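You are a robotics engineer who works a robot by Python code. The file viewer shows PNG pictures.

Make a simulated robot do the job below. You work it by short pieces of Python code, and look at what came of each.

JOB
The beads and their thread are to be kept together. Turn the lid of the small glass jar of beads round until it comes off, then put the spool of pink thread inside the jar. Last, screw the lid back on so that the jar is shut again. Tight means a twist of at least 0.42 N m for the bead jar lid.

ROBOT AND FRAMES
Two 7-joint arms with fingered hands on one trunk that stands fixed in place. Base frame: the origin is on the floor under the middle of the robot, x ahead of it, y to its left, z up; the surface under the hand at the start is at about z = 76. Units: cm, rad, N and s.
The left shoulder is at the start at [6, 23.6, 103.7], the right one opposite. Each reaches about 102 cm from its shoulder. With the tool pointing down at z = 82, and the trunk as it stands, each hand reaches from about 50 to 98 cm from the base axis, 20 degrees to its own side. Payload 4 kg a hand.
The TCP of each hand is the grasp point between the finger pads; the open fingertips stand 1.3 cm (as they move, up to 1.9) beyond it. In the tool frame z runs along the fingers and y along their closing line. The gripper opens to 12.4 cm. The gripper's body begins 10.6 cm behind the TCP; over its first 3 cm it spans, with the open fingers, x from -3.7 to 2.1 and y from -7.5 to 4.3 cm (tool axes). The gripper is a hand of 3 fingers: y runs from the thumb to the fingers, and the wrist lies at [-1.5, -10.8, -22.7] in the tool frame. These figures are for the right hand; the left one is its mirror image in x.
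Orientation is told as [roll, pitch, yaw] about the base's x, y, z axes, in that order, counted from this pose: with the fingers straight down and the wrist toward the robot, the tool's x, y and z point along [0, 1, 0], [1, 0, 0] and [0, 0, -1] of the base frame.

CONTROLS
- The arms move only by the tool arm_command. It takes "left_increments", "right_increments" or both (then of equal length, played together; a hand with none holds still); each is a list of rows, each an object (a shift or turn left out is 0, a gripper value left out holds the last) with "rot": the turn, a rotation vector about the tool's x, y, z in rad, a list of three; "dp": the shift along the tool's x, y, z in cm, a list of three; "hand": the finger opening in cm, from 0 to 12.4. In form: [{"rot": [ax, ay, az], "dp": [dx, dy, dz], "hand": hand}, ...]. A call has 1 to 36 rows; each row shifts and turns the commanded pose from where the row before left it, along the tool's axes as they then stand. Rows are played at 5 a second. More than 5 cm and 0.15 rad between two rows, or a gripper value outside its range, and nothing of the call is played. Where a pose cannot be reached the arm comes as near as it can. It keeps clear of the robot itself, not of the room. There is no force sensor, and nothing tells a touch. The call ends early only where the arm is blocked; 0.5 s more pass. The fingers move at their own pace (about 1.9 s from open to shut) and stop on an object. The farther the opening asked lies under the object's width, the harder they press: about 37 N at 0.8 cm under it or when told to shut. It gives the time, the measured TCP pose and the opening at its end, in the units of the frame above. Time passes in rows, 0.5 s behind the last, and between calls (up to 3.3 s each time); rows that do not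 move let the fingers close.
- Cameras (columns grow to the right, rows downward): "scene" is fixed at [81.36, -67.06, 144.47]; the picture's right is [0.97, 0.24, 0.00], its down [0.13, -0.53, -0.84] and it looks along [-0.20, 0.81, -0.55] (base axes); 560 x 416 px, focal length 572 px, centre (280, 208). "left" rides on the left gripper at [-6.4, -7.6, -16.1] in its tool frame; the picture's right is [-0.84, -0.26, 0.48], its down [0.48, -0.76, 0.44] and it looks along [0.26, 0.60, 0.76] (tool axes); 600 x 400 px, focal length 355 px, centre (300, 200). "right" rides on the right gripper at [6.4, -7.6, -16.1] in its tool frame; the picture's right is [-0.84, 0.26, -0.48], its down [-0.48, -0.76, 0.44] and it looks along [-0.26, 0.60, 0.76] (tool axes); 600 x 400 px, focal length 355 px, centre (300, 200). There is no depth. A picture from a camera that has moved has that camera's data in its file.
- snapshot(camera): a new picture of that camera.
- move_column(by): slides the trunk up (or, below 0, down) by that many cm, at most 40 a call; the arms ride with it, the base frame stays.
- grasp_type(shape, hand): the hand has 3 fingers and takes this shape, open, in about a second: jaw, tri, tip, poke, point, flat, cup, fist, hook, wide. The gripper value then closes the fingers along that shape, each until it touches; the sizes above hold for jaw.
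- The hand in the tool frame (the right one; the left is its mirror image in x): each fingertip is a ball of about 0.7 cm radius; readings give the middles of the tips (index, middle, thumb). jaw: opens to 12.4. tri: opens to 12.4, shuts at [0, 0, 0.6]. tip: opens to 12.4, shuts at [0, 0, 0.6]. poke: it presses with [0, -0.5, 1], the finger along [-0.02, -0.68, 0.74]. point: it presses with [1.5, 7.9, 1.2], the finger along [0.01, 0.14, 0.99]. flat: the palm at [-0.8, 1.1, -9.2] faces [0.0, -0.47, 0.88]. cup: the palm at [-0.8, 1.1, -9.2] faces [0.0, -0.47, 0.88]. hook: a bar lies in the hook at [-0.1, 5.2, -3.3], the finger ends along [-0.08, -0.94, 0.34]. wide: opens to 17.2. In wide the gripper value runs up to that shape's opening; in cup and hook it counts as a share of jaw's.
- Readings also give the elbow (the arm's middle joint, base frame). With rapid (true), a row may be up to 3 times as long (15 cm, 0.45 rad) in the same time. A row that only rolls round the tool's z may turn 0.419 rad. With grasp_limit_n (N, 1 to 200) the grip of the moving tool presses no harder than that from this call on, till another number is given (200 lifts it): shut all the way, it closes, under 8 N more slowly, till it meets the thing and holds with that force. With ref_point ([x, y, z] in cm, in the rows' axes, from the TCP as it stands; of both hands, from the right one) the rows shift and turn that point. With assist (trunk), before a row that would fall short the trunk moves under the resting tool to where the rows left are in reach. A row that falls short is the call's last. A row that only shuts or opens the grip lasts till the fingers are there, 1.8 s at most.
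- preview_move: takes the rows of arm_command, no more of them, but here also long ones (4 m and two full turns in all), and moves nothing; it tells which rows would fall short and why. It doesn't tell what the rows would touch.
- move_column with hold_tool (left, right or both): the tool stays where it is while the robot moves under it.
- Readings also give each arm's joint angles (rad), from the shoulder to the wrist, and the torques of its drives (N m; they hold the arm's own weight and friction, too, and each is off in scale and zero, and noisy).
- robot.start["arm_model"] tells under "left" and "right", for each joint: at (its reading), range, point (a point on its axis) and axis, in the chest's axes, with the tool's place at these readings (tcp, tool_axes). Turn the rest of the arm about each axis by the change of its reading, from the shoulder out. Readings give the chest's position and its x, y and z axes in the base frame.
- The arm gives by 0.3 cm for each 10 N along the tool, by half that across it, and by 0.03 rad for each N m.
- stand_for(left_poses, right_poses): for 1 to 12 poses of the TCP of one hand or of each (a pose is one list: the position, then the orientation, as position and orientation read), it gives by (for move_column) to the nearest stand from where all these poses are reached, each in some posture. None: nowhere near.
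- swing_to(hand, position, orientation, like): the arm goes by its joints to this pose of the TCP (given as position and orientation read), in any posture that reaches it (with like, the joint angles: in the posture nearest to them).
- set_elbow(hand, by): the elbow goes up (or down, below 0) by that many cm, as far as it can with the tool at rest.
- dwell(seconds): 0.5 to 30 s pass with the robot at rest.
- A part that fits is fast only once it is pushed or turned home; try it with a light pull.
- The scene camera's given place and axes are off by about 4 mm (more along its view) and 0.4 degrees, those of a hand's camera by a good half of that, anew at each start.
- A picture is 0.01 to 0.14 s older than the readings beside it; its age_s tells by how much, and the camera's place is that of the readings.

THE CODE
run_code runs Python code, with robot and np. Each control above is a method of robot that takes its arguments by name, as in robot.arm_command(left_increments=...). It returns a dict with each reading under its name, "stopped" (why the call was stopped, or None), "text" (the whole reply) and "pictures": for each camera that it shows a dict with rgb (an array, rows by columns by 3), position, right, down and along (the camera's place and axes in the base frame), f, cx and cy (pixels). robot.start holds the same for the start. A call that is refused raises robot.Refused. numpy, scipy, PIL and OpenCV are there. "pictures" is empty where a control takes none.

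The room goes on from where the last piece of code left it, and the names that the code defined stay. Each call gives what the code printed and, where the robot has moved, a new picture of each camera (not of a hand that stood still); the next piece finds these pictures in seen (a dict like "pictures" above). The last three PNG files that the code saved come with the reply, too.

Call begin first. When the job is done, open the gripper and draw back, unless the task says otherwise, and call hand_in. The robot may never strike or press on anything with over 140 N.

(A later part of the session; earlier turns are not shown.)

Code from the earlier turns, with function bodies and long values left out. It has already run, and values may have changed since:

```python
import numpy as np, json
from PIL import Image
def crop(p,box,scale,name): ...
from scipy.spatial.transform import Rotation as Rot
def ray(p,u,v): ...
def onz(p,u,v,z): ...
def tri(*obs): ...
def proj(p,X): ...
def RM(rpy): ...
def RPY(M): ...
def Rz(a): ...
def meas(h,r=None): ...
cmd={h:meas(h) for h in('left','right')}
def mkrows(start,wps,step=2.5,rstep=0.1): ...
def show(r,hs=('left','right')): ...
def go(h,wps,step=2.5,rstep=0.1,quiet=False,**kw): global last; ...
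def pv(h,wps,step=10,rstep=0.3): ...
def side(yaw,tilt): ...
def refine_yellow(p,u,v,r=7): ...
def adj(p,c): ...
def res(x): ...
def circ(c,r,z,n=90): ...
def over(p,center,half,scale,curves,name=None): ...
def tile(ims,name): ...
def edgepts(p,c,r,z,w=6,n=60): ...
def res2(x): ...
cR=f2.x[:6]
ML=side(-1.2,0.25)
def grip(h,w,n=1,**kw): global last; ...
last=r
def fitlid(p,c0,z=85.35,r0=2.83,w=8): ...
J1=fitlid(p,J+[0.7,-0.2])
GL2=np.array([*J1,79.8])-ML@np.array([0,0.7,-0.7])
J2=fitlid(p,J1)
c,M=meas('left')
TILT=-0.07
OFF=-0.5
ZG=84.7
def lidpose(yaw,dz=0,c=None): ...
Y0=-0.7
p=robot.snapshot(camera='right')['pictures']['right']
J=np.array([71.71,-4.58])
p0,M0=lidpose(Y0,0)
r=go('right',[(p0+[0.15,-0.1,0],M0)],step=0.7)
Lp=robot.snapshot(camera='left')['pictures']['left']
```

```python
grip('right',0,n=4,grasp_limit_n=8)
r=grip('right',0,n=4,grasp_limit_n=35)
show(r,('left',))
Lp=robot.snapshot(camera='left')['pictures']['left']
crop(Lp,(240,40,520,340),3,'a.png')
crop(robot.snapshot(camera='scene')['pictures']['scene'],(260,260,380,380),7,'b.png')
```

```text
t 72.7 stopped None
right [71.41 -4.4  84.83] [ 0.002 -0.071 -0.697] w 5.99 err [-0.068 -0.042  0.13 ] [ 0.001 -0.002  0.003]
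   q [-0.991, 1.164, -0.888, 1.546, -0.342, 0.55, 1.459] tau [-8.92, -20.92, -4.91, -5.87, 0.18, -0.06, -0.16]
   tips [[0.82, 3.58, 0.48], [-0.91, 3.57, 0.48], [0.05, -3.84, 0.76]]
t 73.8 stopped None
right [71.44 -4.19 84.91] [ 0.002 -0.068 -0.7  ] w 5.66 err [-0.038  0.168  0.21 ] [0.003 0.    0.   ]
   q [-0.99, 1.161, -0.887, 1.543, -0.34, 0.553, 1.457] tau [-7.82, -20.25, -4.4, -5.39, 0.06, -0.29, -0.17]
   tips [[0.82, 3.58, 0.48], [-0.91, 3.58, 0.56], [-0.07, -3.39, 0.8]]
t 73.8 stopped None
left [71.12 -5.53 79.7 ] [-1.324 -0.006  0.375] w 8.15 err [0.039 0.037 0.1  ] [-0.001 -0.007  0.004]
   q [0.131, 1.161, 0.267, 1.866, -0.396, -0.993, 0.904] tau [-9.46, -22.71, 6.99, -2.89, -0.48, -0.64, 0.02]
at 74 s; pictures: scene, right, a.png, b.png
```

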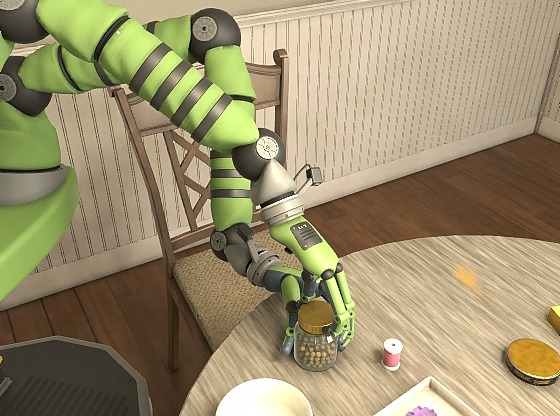

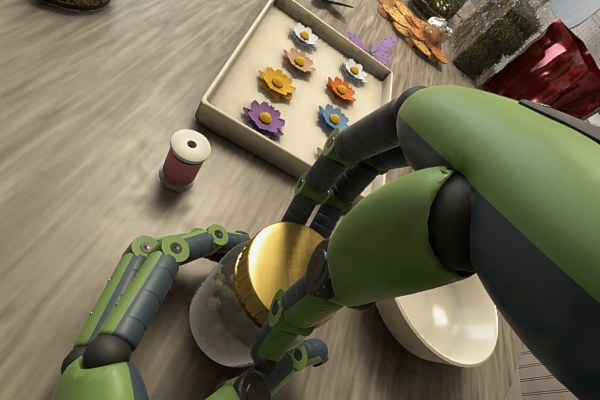

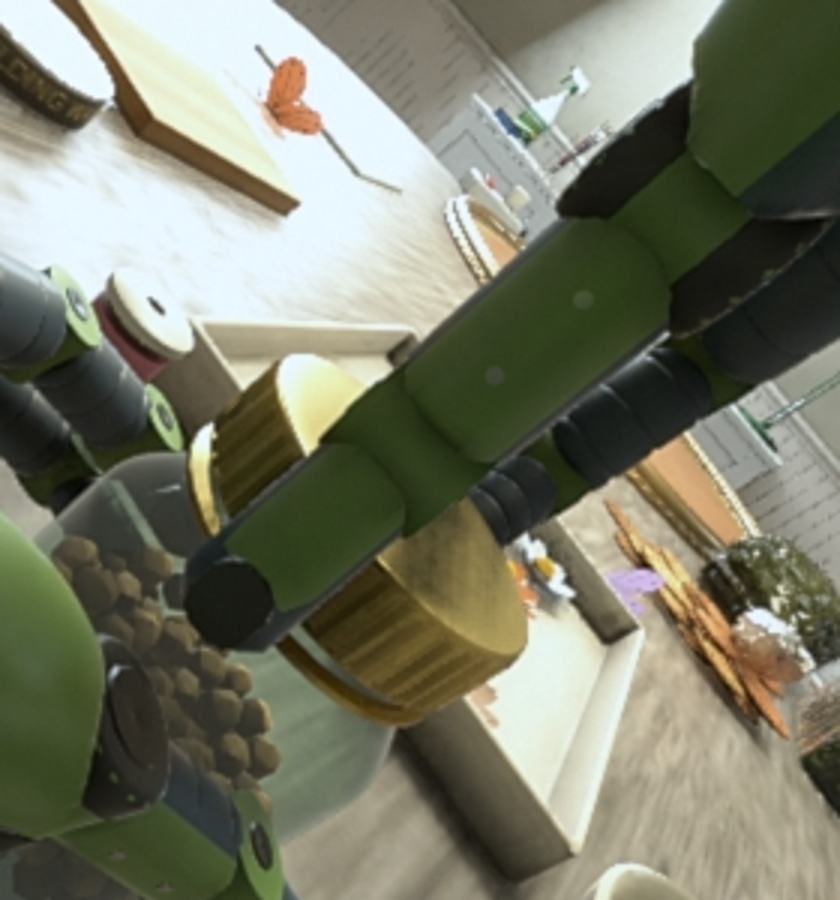

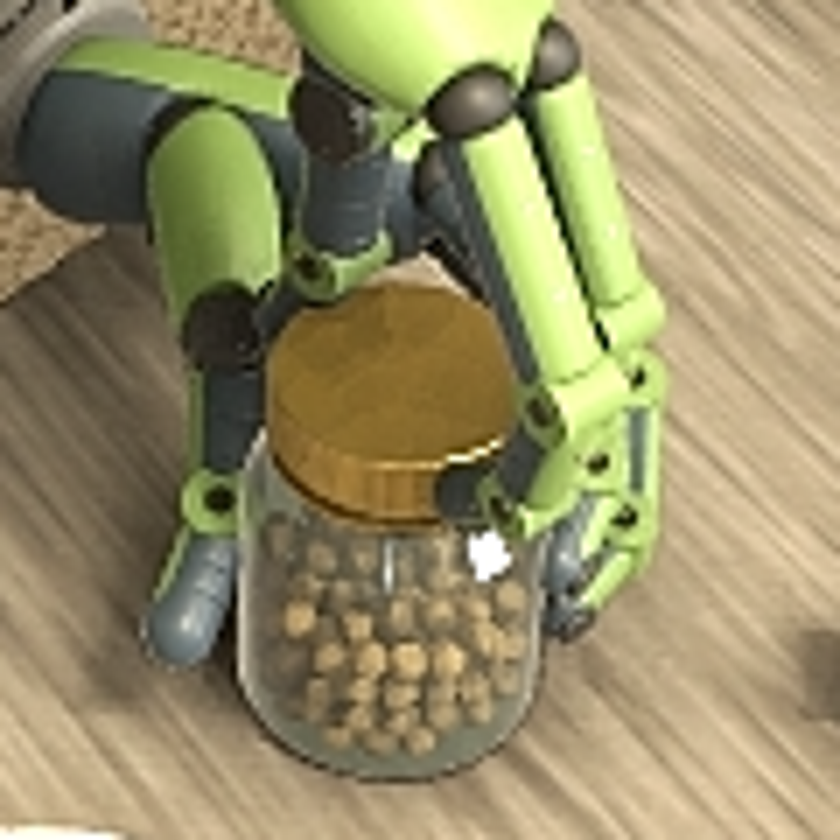

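```python
OFF=-0.38
log=[]
def brief(r,tag=''):
    o=[]
    for h in('right','left'):
        p,M=meas(h,r)
        o.append(f"{h[0]} dp{np.round(p-cmd[h][0],2)} dr{np.round(Rot.from_matrix(M@cmd[h][1].T).as_rotvec(),3)} w{r[h+'_gripper_width']} t{r[h+'_joint torques'][4:]}")
    print(tag,' | '.join(o)); log.append((tag,r,dict(cmd)))
def turn(y0,y1,dz0=0,dz1=None,rs=0.08,**kw):
    dz1=dz0 if dz1 is None else dz1
    n=max(1,int(np.ceil(abs(y1-y0)/rs-1e-9)))
    wps=[lidpose(y0+(y1-y0)*i/n,dz0+(dz1-dz0)*i/n) for i in range(1,n+1)]
    r=go('right',wps,step=5,rstep=0.149,quiet=True,**kw);brief(r,f'{y1:.2f}');return r
Lb=Lp
y=Y0
for i in range(7):
    r=turn(y,y+0.07,0.1,rs=0.035);y+=0.07
Lp=robot.snapshot(camera='left')['pictures']['left']
crop(Lp,(240,40,520,340),3,'a.png')
```

```text
-0.63 r dp[-0.07  0.19  0.05] dr[ 0.002  0.004 -0.005] w5.66 t[0.07, -0.3, -0.37] | l dp[0.05 0.06 0.11] dr[ 0.001 -0.007  0.01 ] w8.15 t[-0.36, -0.74, -0.05]
-0.56 r dp[-0.04  0.09  0.08] dr[ 0.003  0.003 -0.011] w5.57 t[-0.18, -0.45, -0.52] | l dp[0.09 0.06 0.07] dr[ 0.001 -0.009  0.015] w8.16 t[-0.61, -0.7, 0.06]
-0.49 r dp[-0.07  0.09  0.13] dr[ 0.002  0.006 -0.018] w5.5 t[-0.15, -0.34, -0.76] | l dp[0.03 0.07 0.02] dr[ 0.002 -0.012  0.022] w8.16 t[-0.87, -0.45, 0.05]
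-0.42 r dp[-0.13  0.04  0.24] dr[ 0.004  0.009 -0.021] w5.44 t[-0.36, -0.65, -0.79] | l dp[0.06 0.06 0.01] dr[ 0.003 -0.011  0.025] w8.16 t[-0.82, -0.31, 0.02]
-0.35 r dp[-0.14  0.29  0.2 ] dr[-0.001  0.003 -0.015] w5.63 t[-0.15, -0.48, -0.42] | l dp[ 0.12 -0.05 -0.01] dr[ 0.002 -0.01   0.017] w8.15 t[-0.44, -0.67, 0.12]
-0.28 r dp[-0.03  0.08  0.12] dr[ 0.001  0.005 -0.007] w5.64 t[0.05, -0.29, -0.25] | l dp[ 0.1  -0.03  0.01] dr[ 0.    -0.01   0.013] w8.15 t[-0.35, -0.74, 0.18]
-0.21 r dp[-0.03  0.1   0.14] dr[-0.004  0.002 -0.001] w5.66 t[0.05, -0.65, -0.18] | l dp[-0.03  0.09  0.09] dr[-0.001 -0.01   0.011] w8.15 t[-0.45, -0.66, 0.12]
at 80 s; pictures: scene, right, a.png
```

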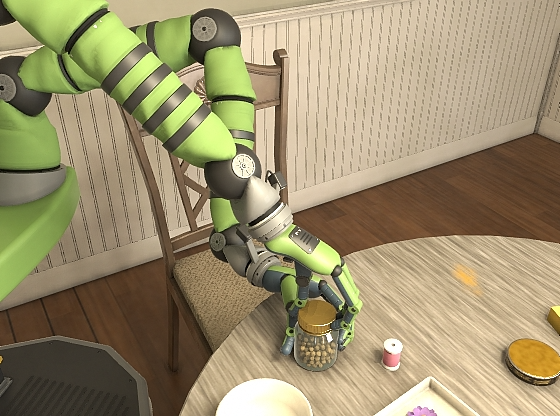

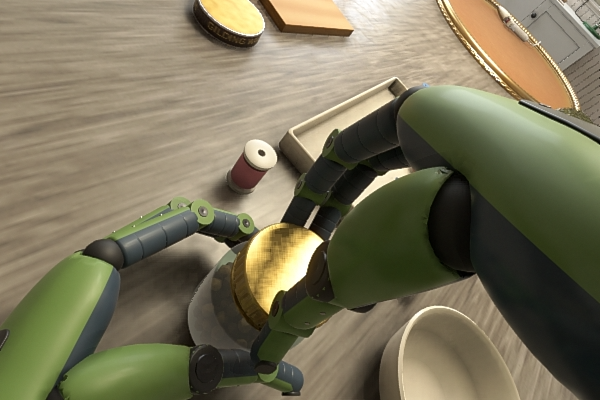

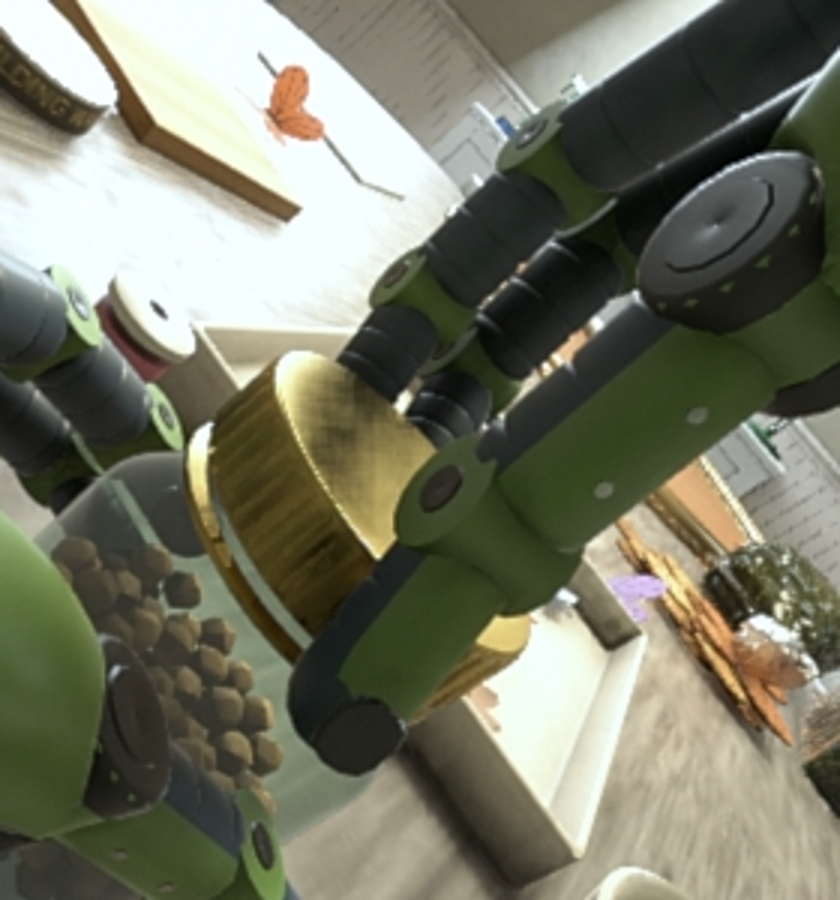

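```python
dz=0.1
while y<1.55:
    r=turn(y,y+0.3,dz,dz+0.02,rs=0.075);y+=0.3;dz+=0.02
print(r['right_elbow'],r['right_joint angles'],r['text'][-420:])
Lp=robot.snapshot(camera='left')['pictures']['left']
crop(Lp,(240,40,520,340),3,'a.png')
```

```text
0.09 r dp[-0.17  0.03  0.28] dr[-0.003  0.003 -0.004] w5.66 t[0.25, -0.89, -0.08] | l dp[-0.04  0.05  0.08] dr[ 0.001 -0.007  0.006] w8.15 t[-0.41, -0.79, 0.08]
0.39 r dp[-0.27 -0.11  0.1 ] dr[-0.004  0.006 -0.004] w5.58 t[0.3, -1.04, -0.04] | l dp[-0.04  0.06  0.08] dr[ 0.001 -0.007  0.006] w8.15 t[-0.53, -0.76, 0.12]
0.69 r dp[-0.16 -0.01  0.13] dr[-0.004  0.    -0.004] w5.54 t[0.56, -0.86, -0.01] | l dp[-0.11  0.12  0.07] dr[ 0.001 -0.007  0.006] w8.15 t[-0.73, -0.83, 0.19]
0.99 r dp[0.02 0.01 0.21] dr[-0.006  0.002  0.005] w5.33 t[0.77, -0.41, 0.01] | l dp[-0.12  0.12  0.07] dr[ 0.001 -0.007  0.006] w8.15 t[-0.74, -0.89, 0.18]
1.29 r dp[ 0.02 -0.15  0.27] dr[-0.007 -0.002 -0.004] w5.33 t[0.95, -0.33, -0.13] | l dp[-0.11  0.12  0.08] dr[ 0.003 -0.006  0.006] w8.15 t[-0.88, -0.73, 0.19]
1.59 r dp[ 0.06 -0.03  0.19] dr[-0.004 -0.    -0.003] w5.32 t[0.84, 0.01, -0.19] | l dp[-0.11  0.1   0.08] dr[ 0.003 -0.006  0.006] w8.15 t[-0.81, -0.82, 0.14]
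[42.33, -38.52, 109.91] [0.407, 1.246, 1.079, 1.222, -0.738, 1.058, -1.072] 0.03, -3.52, 0.71]]
right_joint angles: [0.407, 1.246, 1.079, 1.222, -0.738, 1.058, -1.072]
right_joint torques: [-11.16, -20.44, 6.75, 0.01, 0.84, 0.01, -0.19]
right_elbow: [42.33, -38.52, 109.91]
right joints allow a turn about the tool's z of: [4.014, -1.047]
trunk travel left (down, up): [-40.0, 19.0]
chest position: [0.24, 0.0, 103.76]
chest axes: [[1.0, 0.0, -0.0026], [0.0, 1.0, 0.0002], [0.0026, -0.0002, 1.0]]
at 88 s; pictures: scene, right, a.png
```

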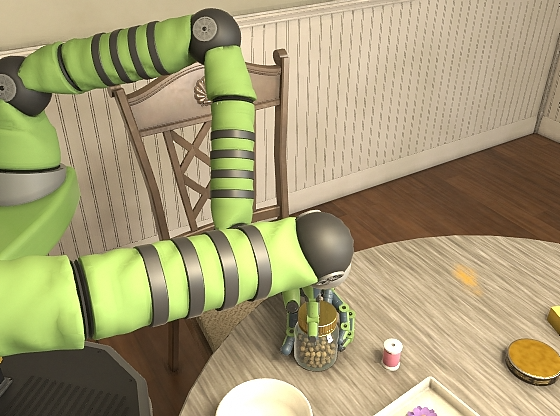

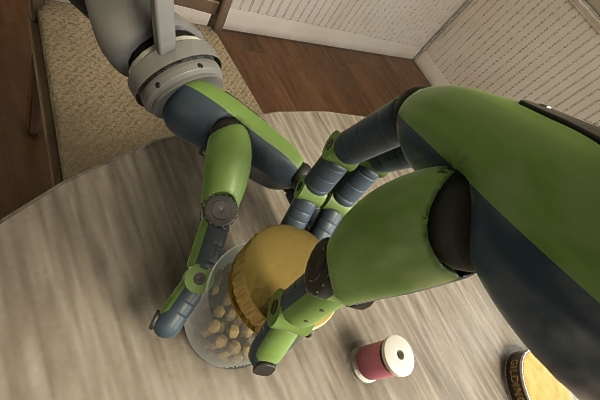

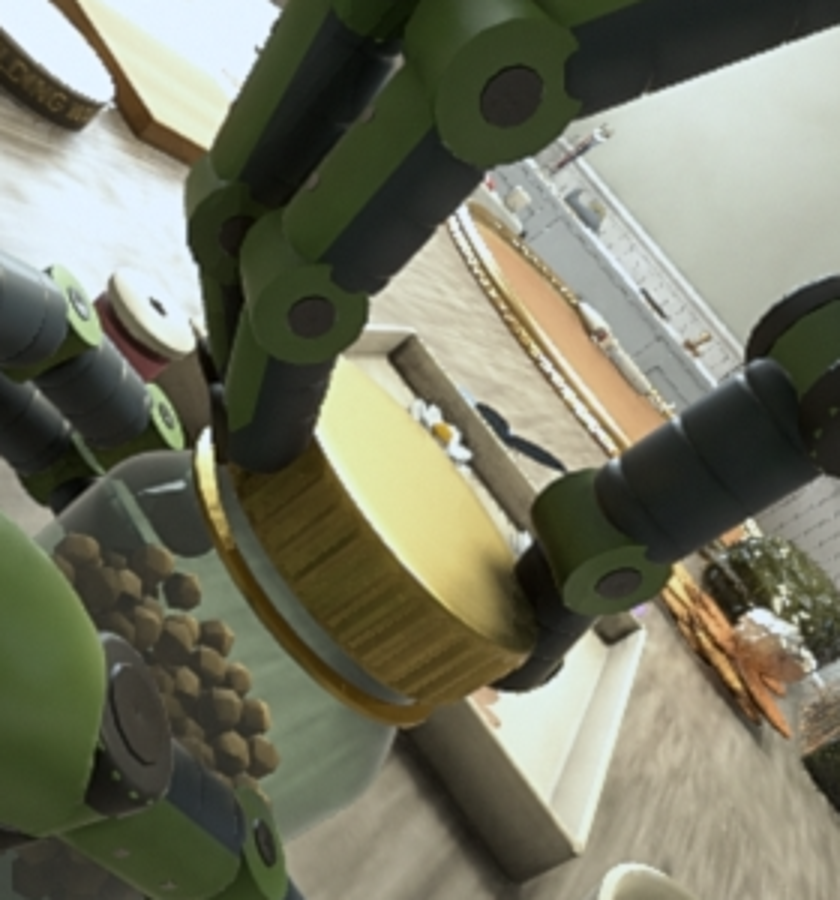

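```python
def lcrop(box=(270,130,450,320),sc=4):
    p=robot.snapshot(camera='left')['pictures']['left']
    return Image.fromarray(p['rgb']).crop(box).resize(((box[2]-box[0])*sc,(box[3]-box[1])*sc),Image.BICUBIC)
i0=lcrop()
r=turn(y,y,dz,dz+0.5);print(r['right_position'],r['right_joint torques'],r['left_joint torques'])
i1=lcrop()
r=turn(y,y,dz+0.5,dz+0.1);print(r['right_position'],r['right_joint torques'],r['left_joint torques']);dz+=0.1
tile([i0,i1],'a.png')
```

```text
1.59 r dp[-0.04 -0.22 -0.25] dr[-0.009 -0.003  0.001] w5.32 t[1.92, -0.09, 0.04] | l dp[-0.11  0.07  0.09] dr[ 0.002 -0.009  0.004] w8.15 t[-0.38, -0.75, 0.07]
[71.68, -5.18, 85.17] [-11.79, -24.33, 10.62, 0.16, 1.92, -0.09, 0.04] [-10.45, -22.9, 7.86, -2.73, -0.38, -0.75, 0.07]
1.59 r dp[-0.03 -0.19  0.1 ] dr[-0.009 -0.004  0.003] w5.3 t[1.11, -0.19, -0.05] | l dp[-0.12  0.08  0.09] dr[ 0.002 -0.009  0.004] w8.15 t[-0.83, -0.81, 0.2]
[71.69, -5.15, 85.12] [-10.26, -22.24, 8.24, 0.31, 1.11, -0.19, -0.05] [-10.76, -22.38, 8.19, -3.01, -0.83, -0.81, 0.2]
at 89 s; pictures: scene, a.png
```

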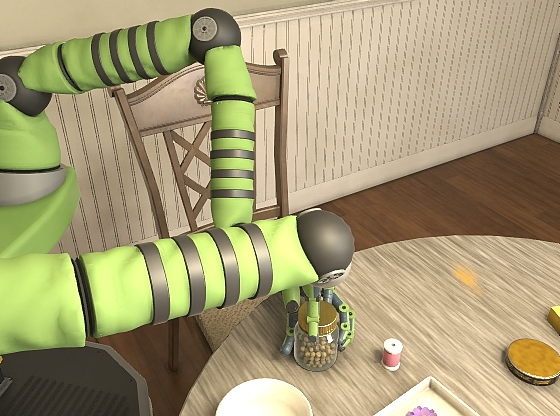

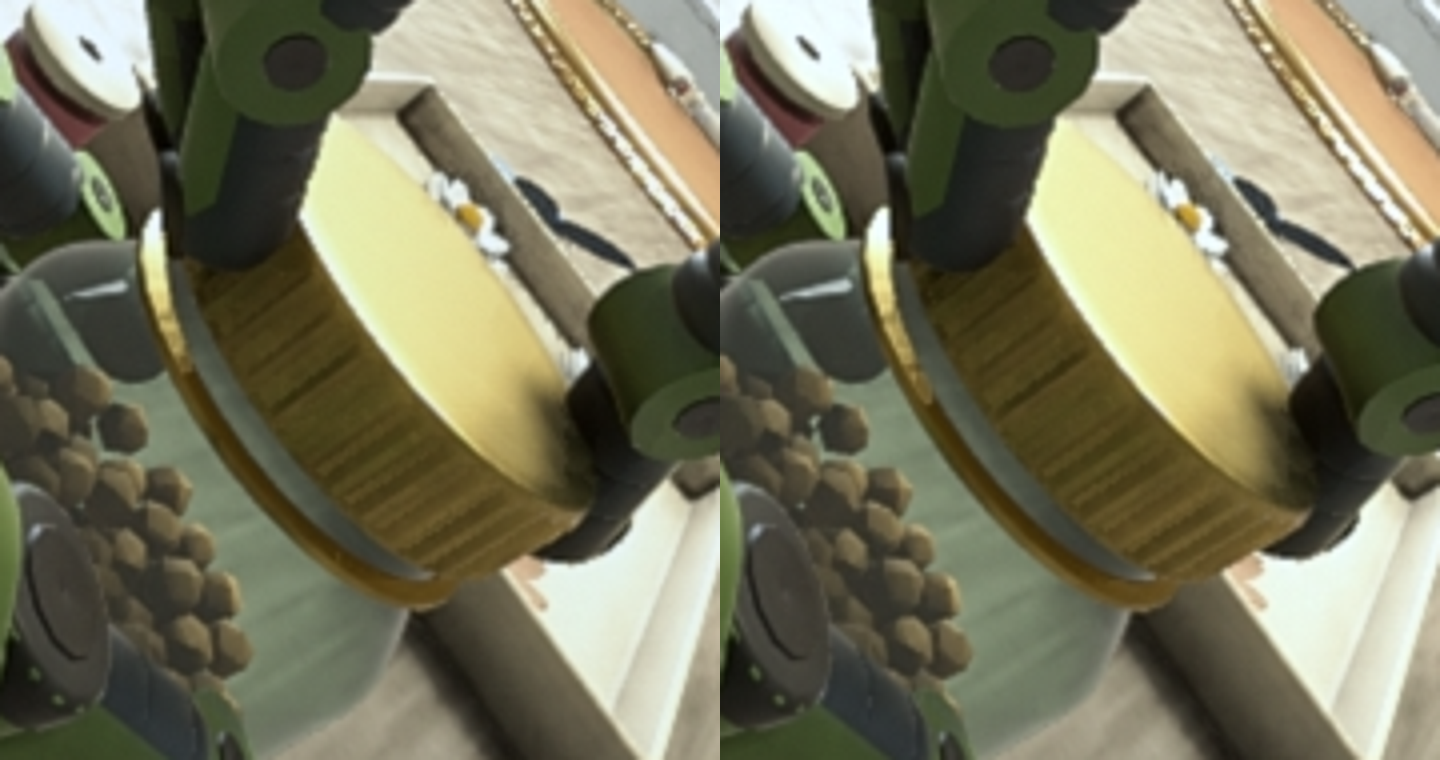

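```python
r=grip('right',8.4,n=1)
r=turn(y,y,dz,1.5)
r=turn(y,-0.7,1.5,1.5,rs=0.14);y=-0.7
dz=0.15
p0,M0=lidpose(y,dz)
r=go('right',[(p0+[0.1,-0.1,0],M0)],step=0.7);print(p0)
grip('right',0,n=3,grasp_limit_n=8)
r=grip('right',0,n=3,grasp_limit_n=30)
brief(r)
i0=lcrop();i0.save('a.png')
```

```text
t 90.6 stopped None
right [71.57 -4.92 84.96] [ 0.002 -0.067  1.596] w 8.42 err [-0.147  0.04  -0.06 ] [-0.003  0.002  0.006]
   q [0.407, 1.248, 1.079, 1.225, -0.737, 1.059, -1.079] tau [-10.44, -25.48, 9.79, -2.06, 0.84, -0.34, -0.1]
   tips [[0.81, 4.91, 0.54], [-0.91, 5.01, 0.4], [0.02, -5.0, 0.44]]
1.59 r dp[-0.16 -0.06 -0.19] dr[-0.003  0.002  0.006] w8.39 t[0.95, -0.2, -0.16] | l dp[-0.02 -0.02  0.08] dr[ 0.001 -0.002  0.003] w8.16 t[-0.39, -1.0, 0.0]
-0.70 r dp[-0.11  0.12 -0.06] dr[ 0.    -0.006  0.008] w8.39 t[-0.16, 0.1, -0.1] | l dp[-0.03  0.03  0.09] dr[ 0.001 -0.002  0.003] w7.15 t[-0.32, -1.02, 0.05]
t 95.9 stopped None
right [71.44 -4.38 84.78] [ 0.002 -0.073 -0.691] w 8.39 err [-0.079  0.055 -0.07 ] [-0.    -0.004  0.009]
   q [-0.852, 1.044, -0.641, 1.55, -0.756, 0.637, 1.738] tau [-8.69, -21.89, -3.8, -6.82, -0.3, -0.01, -0.1]
[71.419 -4.335 84.85 ]
t 98.2 stopped None
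right [71.42 -4.37 84.82] [ 0.003 -0.071 -0.698] w 6.0 err [-0.099  0.065 -0.03 ] [ 0.002 -0.003  0.002]
   q [-0.85, 1.044, -0.637, 1.546, -0.75, 0.644, 1.737] tau [-7.27, -21.52, -3.64, -7.27, -0.23, 0.22, -0.16]
   tips [[0.8, 3.73, 0.51], [-0.86, 3.61, 0.45], [0.0, -3.8, 0.72]]
t 99.1 stopped None
right [71.37 -4.38 84.88] [ 0.001 -0.07  -0.698] w 5.87 err [-0.149  0.055  0.03 ] [ 0.001 -0.001  0.002]
   q [-0.85, 1.042, -0.635, 1.545, -0.747, 0.648, 1.737] tau [-6.86, -20.59, -3.78, -6.59, -0.18, 0.12, -0.09]
   tips [[0.8, 3.73, 0.51], [-0.86, 3.61, 0.45], [-0.1, -3.32, 0.78]]
 r dp[-0.15  0.06  0.03] dr[ 0.001 -0.001  0.002] w5.87 t[-0.18, 0.12, -0.09] | l dp[-0.01  0.02  0.08] dr[ 0.001 -0.002  0.003] w7.14 t[-0.36, -1.02, 0.0]
at 99 s; pictures: scene, right, left, a.png
```

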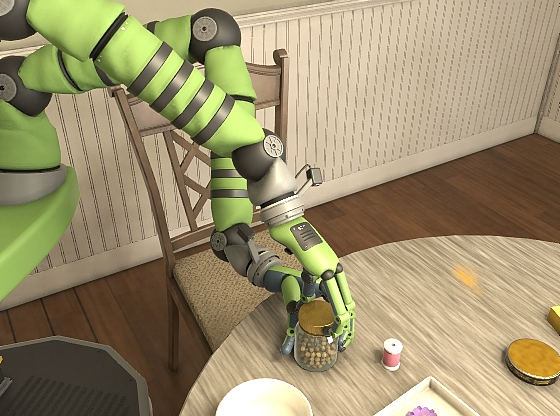

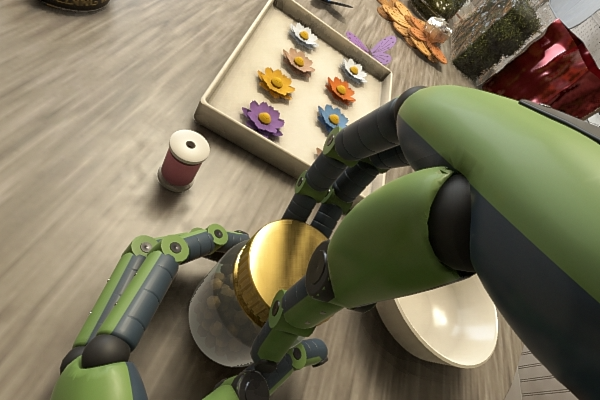

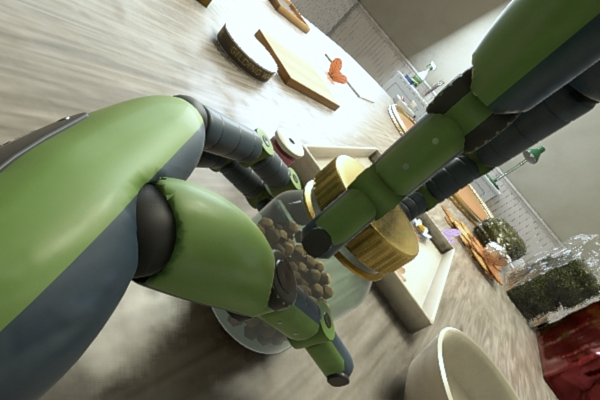

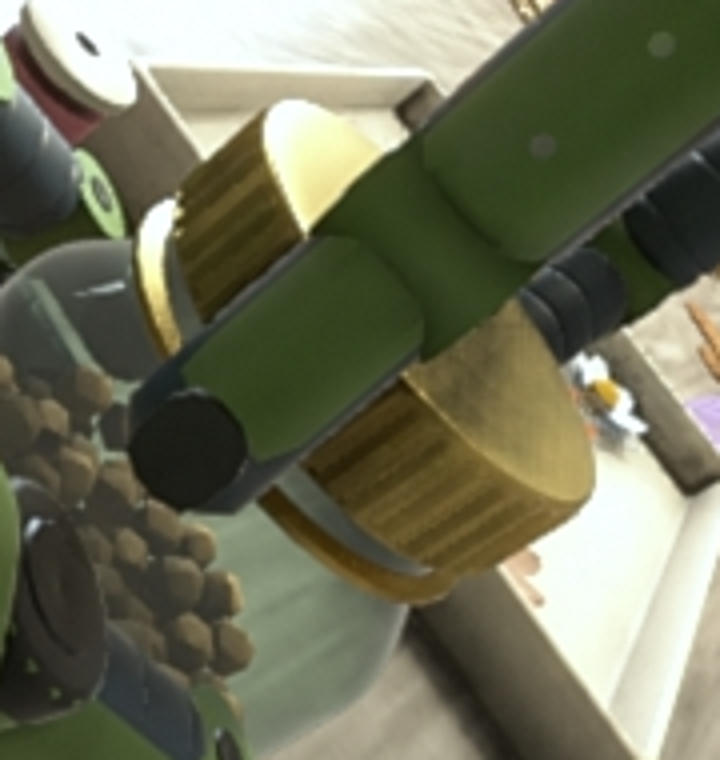

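```python
print(last['left_fingertips'])
dz=0.25
while y<1.55:
    r=turn(y,y+0.46,dz,dz+0.04,rs=0.08);y+=0.46;dz+=0.04
i0=lcrop()
r=turn(y,y,dz,dz+0.5);print(r['right_position'],r['right_joint torques'])
i1=lcrop()
tile([i0,i1],'a.png');print(y,dz)
```

```text
[[-0.81, 4.26, 0.61], [0.9, 4.42, 0.7], [0.09, -3.94, 0.69]]
-0.24 r dp[-0.17  0.11 -0.05] dr[-0.    -0.001  0.002] w5.64 t[-0.02, -0.32, -0.13] | l dp[0.04 0.05 0.05] dr[-0.    -0.008  0.003] w7.08 t[-0.65, -0.79, 0.09]
0.22 r dp[-0.26 -0.02 -0.1 ] dr[-0.006  0.002  0.004] w5.64 t[0.19, -0.74, -0.12] | l dp[0.02 0.07 0.06] dr[ 0.003 -0.008  0.004] w7.11 t[-0.67, -0.7, 0.03]
0.68 r dp[-0.19 -0.17 -0.16] dr[-0.004 -0.    -0.004] w5.66 t[0.35, -1.45, -0.04] | l dp[0.03 0.02 0.03] dr[ 0.003 -0.008  0.004] w8.23 t[-0.96, -0.88, 0.19]
1.14 r dp[-0.16 -0.25 -0.07] dr[-0.     0.002  0.005] w5.63 t[1.17, -1.11, 0.01] | l dp[0.01 0.03 0.06] dr[ 0.003 -0.008  0.004] w8.24 t[-0.76, -0.7, 0.13]
1.60 r dp[-0.11 -0.19  0.04] dr[ 0.    -0.005 -0.   ] w5.54 t[1.91, -0.34, 0.02] | l dp[-0.02  0.05  0.07] dr[ 0.003 -0.008  0.004] w8.24 t[-0.64, -0.66, 0.11]
1.60 r dp[-0.03 -0.25 -0.29] dr[-0.003 -0.003  0.002] w5.55 t[2.55, -0.48, 0.14] | l dp[-0.06  0.02  0.22] dr[ 0.003 -0.009  0.004] w8.23 t[-0.15, -0.11, -0.11]
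[71.69, -5.21, 85.36] [-14.0, -26.67, 13.56, -0.22, 2.55, -0.48, 0.14]
1.6 0.4499999999999999
at 108 s; pictures: scene, right, left, a.png
```

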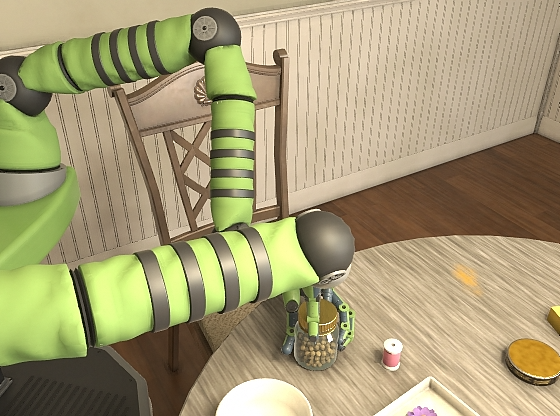

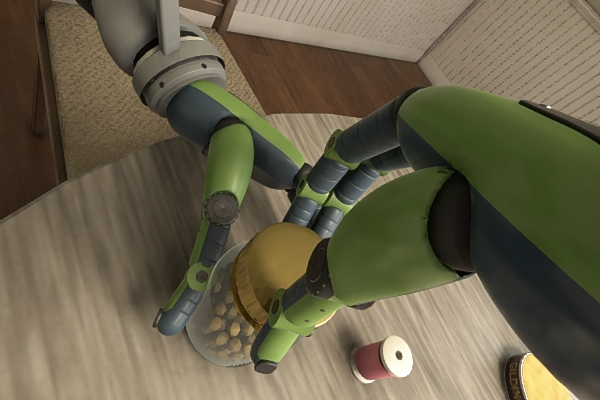

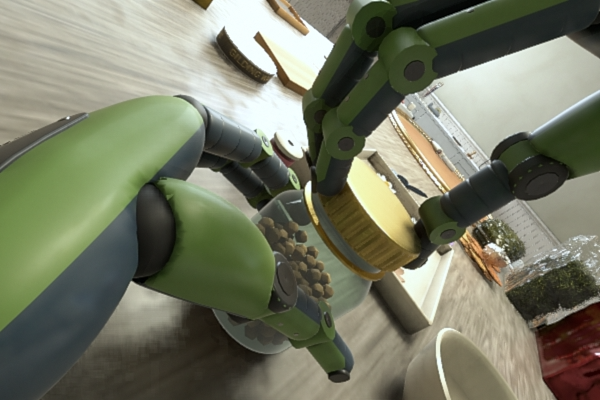

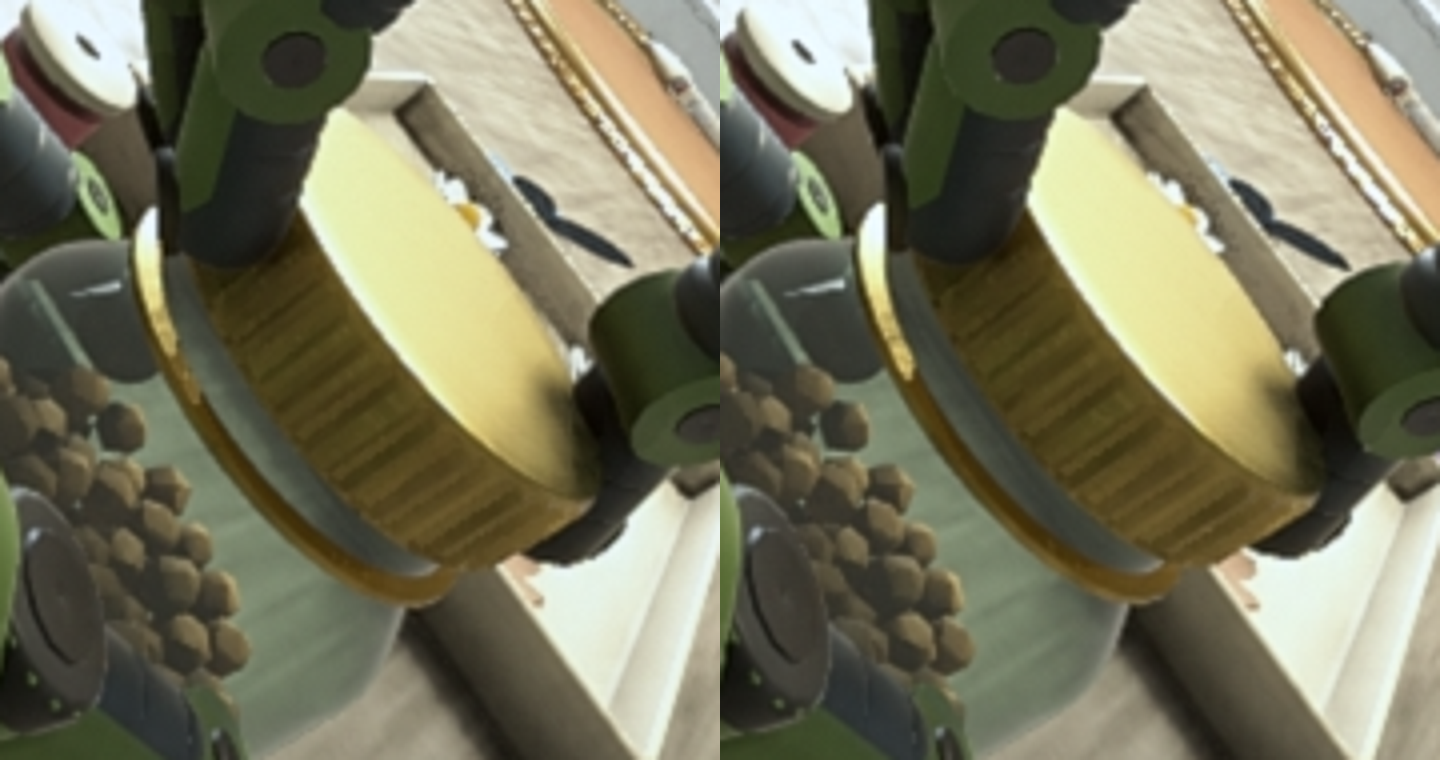

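```python
r=turn(y,y,0.95,0.25)
r=grip('right',8.4,n=1)
r=turn(y,y,0.25,1.6)
r=turn(y,-0.7,1.6,1.6,rs=0.14);y=-0.7
dz=0.25
p0,M0=lidpose(y,dz)
r=go('right',[(p0+[0.1,-0.1,0],M0)],step=0.7);print(p0)
grip('right',0,n=3,grasp_limit_n=8)
r=grip('right',0,n=3,grasp_limit_n=25)
dz=0.45;ims=[lcrop(sc=3)]
for i in range(2):
    r=turn(y,y+0.5,dz,dz+0.05,rs=0.08);y+=0.5;dz+=0.05;ims.append(lcrop(sc=3))
tile(ims,'a.png')
```

```text
1.60 r dp[-0.12 -0.29  0.23] dr[ 0.    -0.001  0.002] w5.55 t[1.57, -0.39, -0.1] | l dp[-0.02 -0.01  0.07] dr[ 0.004 -0.007  0.004] w8.24 t[-0.69, -0.8, 0.13]
t 110.3 stopped None
right [71.6  -5.06 84.91] [ 0.001 -0.072  1.601] w 8.5 err [-0.121 -0.1   -0.04 ] [0.002 0.001 0.001]
   q [0.424, 1.279, 1.134, 1.222, -0.796, 1.089, -1.058] tau [-10.46, -25.36, 10.14, -1.29, 0.88, -0.32, -0.09]
   tips [[0.82, 4.9, 0.46], [-0.91, 4.89, 0.52], [0.0, -4.96, 0.36]]
1.60 r dp[-0.1  -0.08 -0.06] dr[0.002 0.001 0.001] w8.55 t[0.96, -0.3, -0.13] | l dp[-0.03 -0.01  0.07] dr[-0.    -0.005  0.005] w8.24 t[-0.34, -0.68, -0.05]
-0.70 r dp[-0.28  0.06 -0.05] dr[ 0.003 -0.005  0.002] w8.55 t[-0.27, 0.31, -0.08] | l dp[-0.03  0.01  0.1 ] dr[-0.    -0.005  0.003] w8.24 t[-0.13, -0.45, -0.05]
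t 115.7 stopped None
right [71.32 -4.49 84.96] [ 0.005 -0.072 -0.693] w 8.55 err [-0.199 -0.055  0.01 ] [ 0.003 -0.005  0.007]
   q [-0.555, 0.927, -0.178, 1.553, -1.203, 0.881, 1.969] tau [-8.9, -22.75, 0.81, -6.71, -0.39, 0.19, -0.09]
[71.419 -4.335 84.95 ]
t 117.6 stopped None
right [71.33 -4.5  84.96] [ 0.005 -0.072 -0.693] w 5.92 err [-0.189 -0.065  0.01 ] [ 0.003 -0.005  0.007]
   q [-0.555, 0.929, -0.178, 1.553, -1.203, 0.88, 1.969] tau [-8.37, -21.31, 1.48, -6.78, -0.1, 0.16, -0.15]
   tips [[0.79, 3.55, 0.49], [-0.84, 3.61, 0.51], [0.03, -3.96, 0.68]]
t 118.5 stopped None
right [71.15 -4.45 85.  ] [ 0.005 -0.07  -0.693] w 5.74 err [-0.369 -0.015  0.05 ] [ 0.004 -0.003  0.007]
   q [-0.553, 0.927, -0.176, 1.553, -1.201, 0.881, 1.967] tau [-7.83, -20.83, 1.11, -6.39, -0.15, 0.05, -0.11]
   tips [[0.82, 3.6, 0.49], [-0.84, 3.61, 0.51], [-0.13, -3.56, 0.74]]
-0.20 r dp[-0.23 -0.23  0.24] dr[-0.001 -0.003  0.002] w5.2 t[0.35, -0.44, -0.14] | l dp[-0.03  0.16  0.04] dr[-0.    -0.005  0.001] w8.26 t[-0.08, -0.82, -0.09]
0.30 r dp[-0.18 -0.02  0.22] dr[-0.    -0.002  0.003] w5.3 t[0.47, -0.81, -0.01] | l dp[-0.06  0.17  0.07] dr[ 0.001 -0.005  0.004] w8.25 t[-0.08, -0.69, -0.03]
at 122 s; pictures: scene, right, a.png
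```

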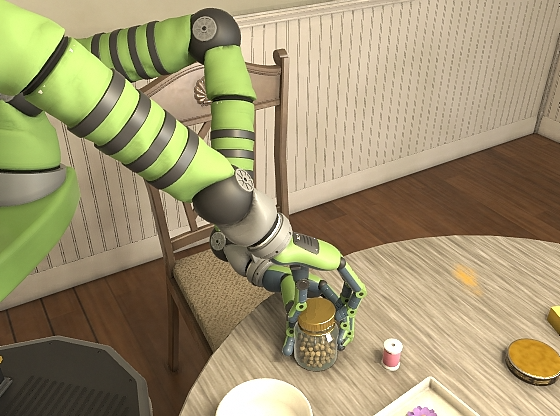

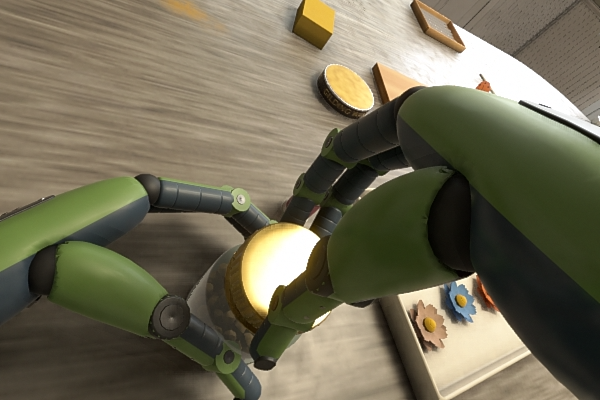

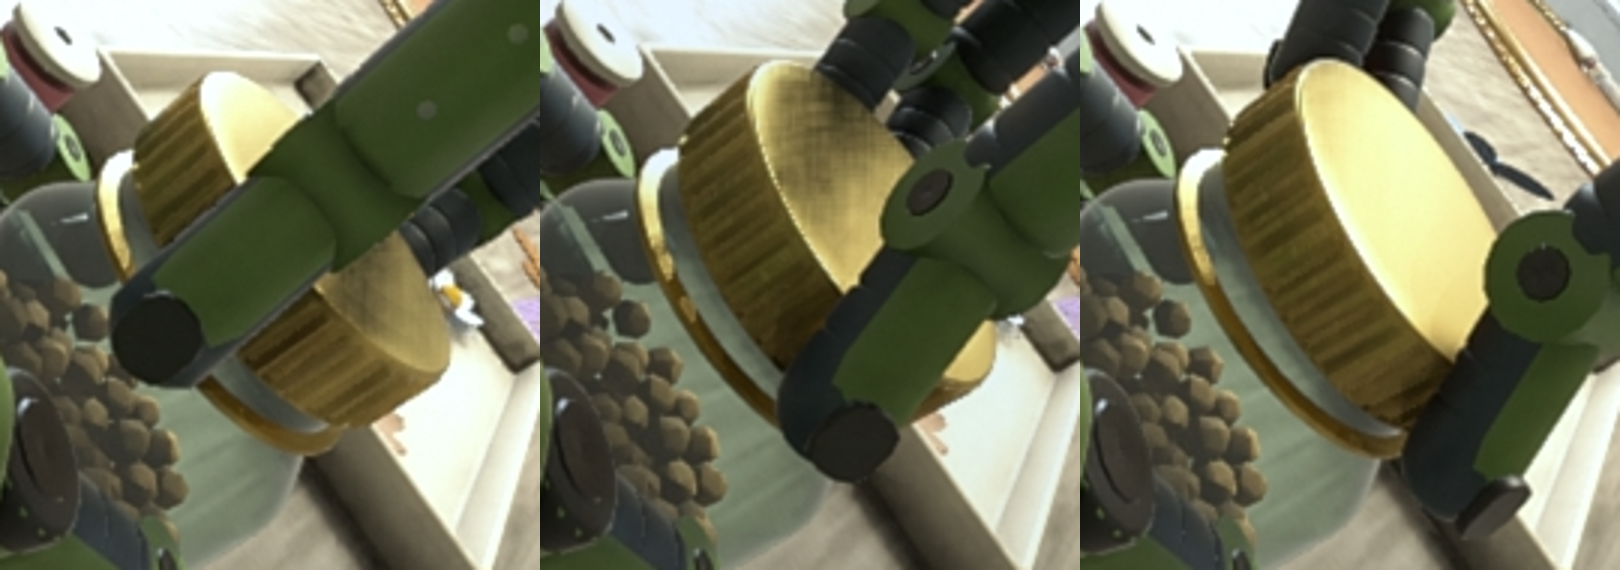

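```python
print(last['right_fingertips'])
i0=lcrop((270,110,460,320))
r=turn(y,y,dz,dz+0.5);dz+=0.5;print(r['right_position'],r['right_joint torques'],r['right_fingertips'])
i1=lcrop((270,110,460,320))
tile([i0,i1],'a.png')
```

```text
[[0.89, 3.5, 0.51], [-0.93, 3.36, 0.55], [0.07, -3.35, 0.75]]
0.30 r dp[-0.13 -0.14  0.07] dr[ 0.002 -0.002  0.005] w5.2 t[0.25, -0.47, -0.04] | l dp[-0.05  0.14  0.06] dr[-0.001 -0.006  0.004] w8.25 t[-0.07, -0.65, -0.02]
[71.22, -4.83, 85.82] [-8.74, -18.84, 3.25, -5.59, 0.25, -0.47, -0.04] [[0.85, 3.34, 0.49], [-0.87, 3.28, 0.44], [-0.01, -3.16, 0.79]]
at 123 s; pictures: scene, right, a.png
```

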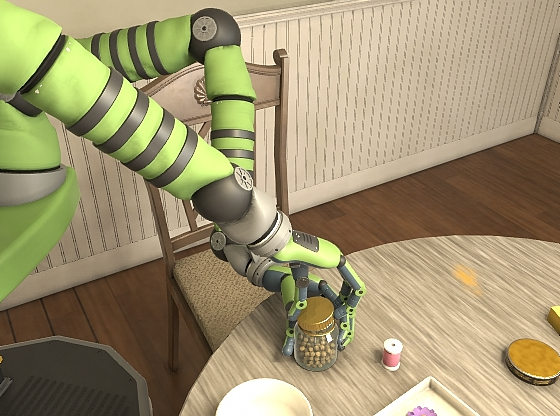

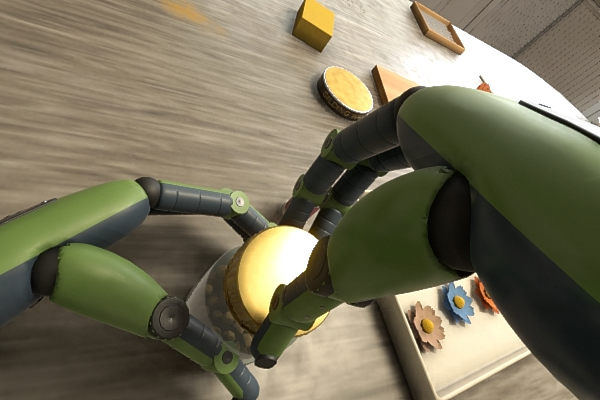

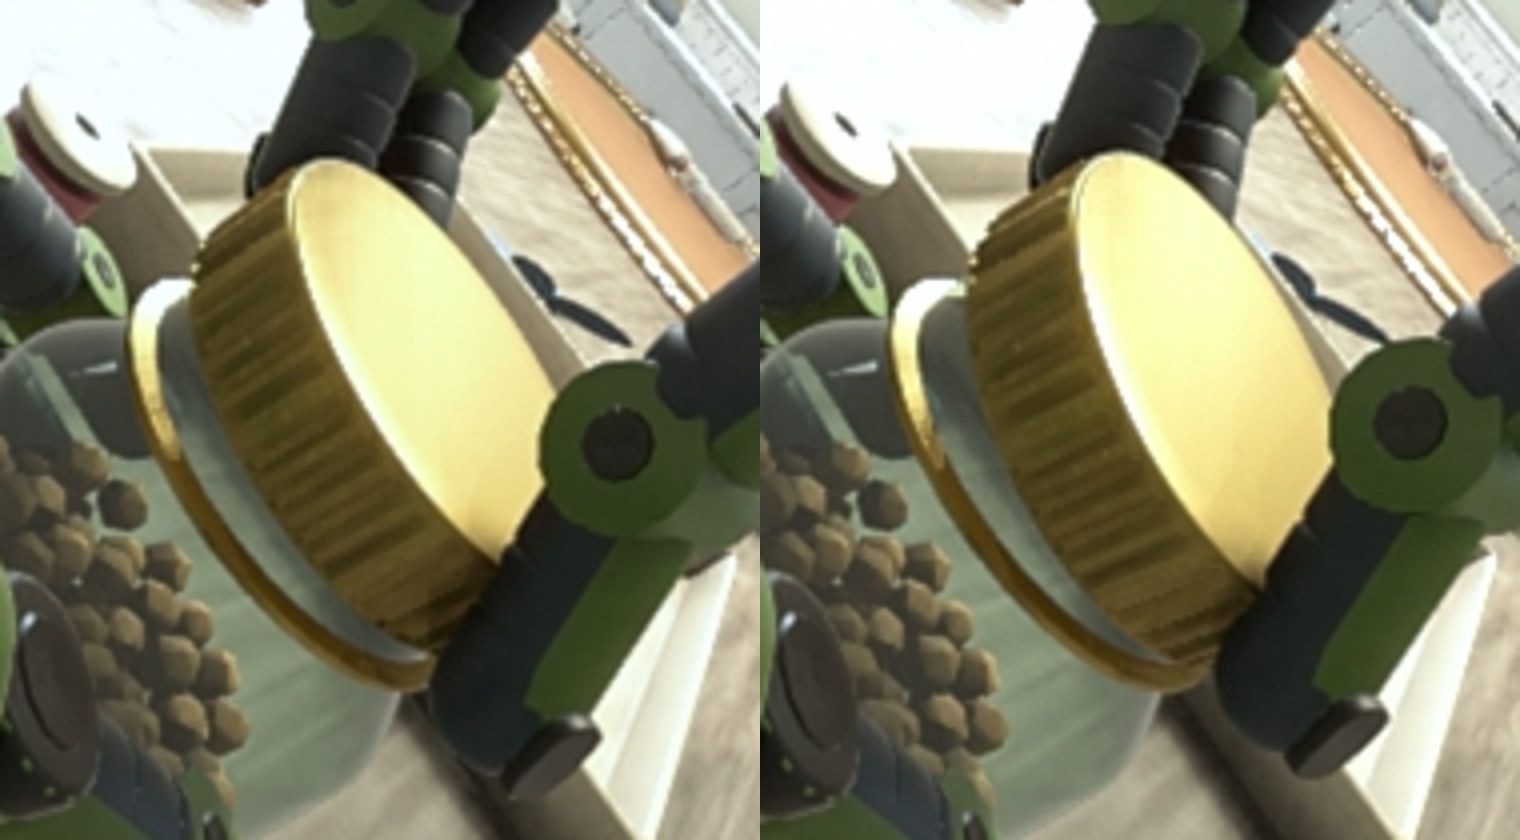

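```python
p=robot.snapshot(camera='scene')['pictures']['scene']
crop(p,(275,265,375,375),9,'a.png')
p=robot.snapshot(camera='right')['pictures']['right']
crop(p,(190,170,370,390),5,'b.png')
```

```text
at 123 s; pictures: a.png, b.png
```

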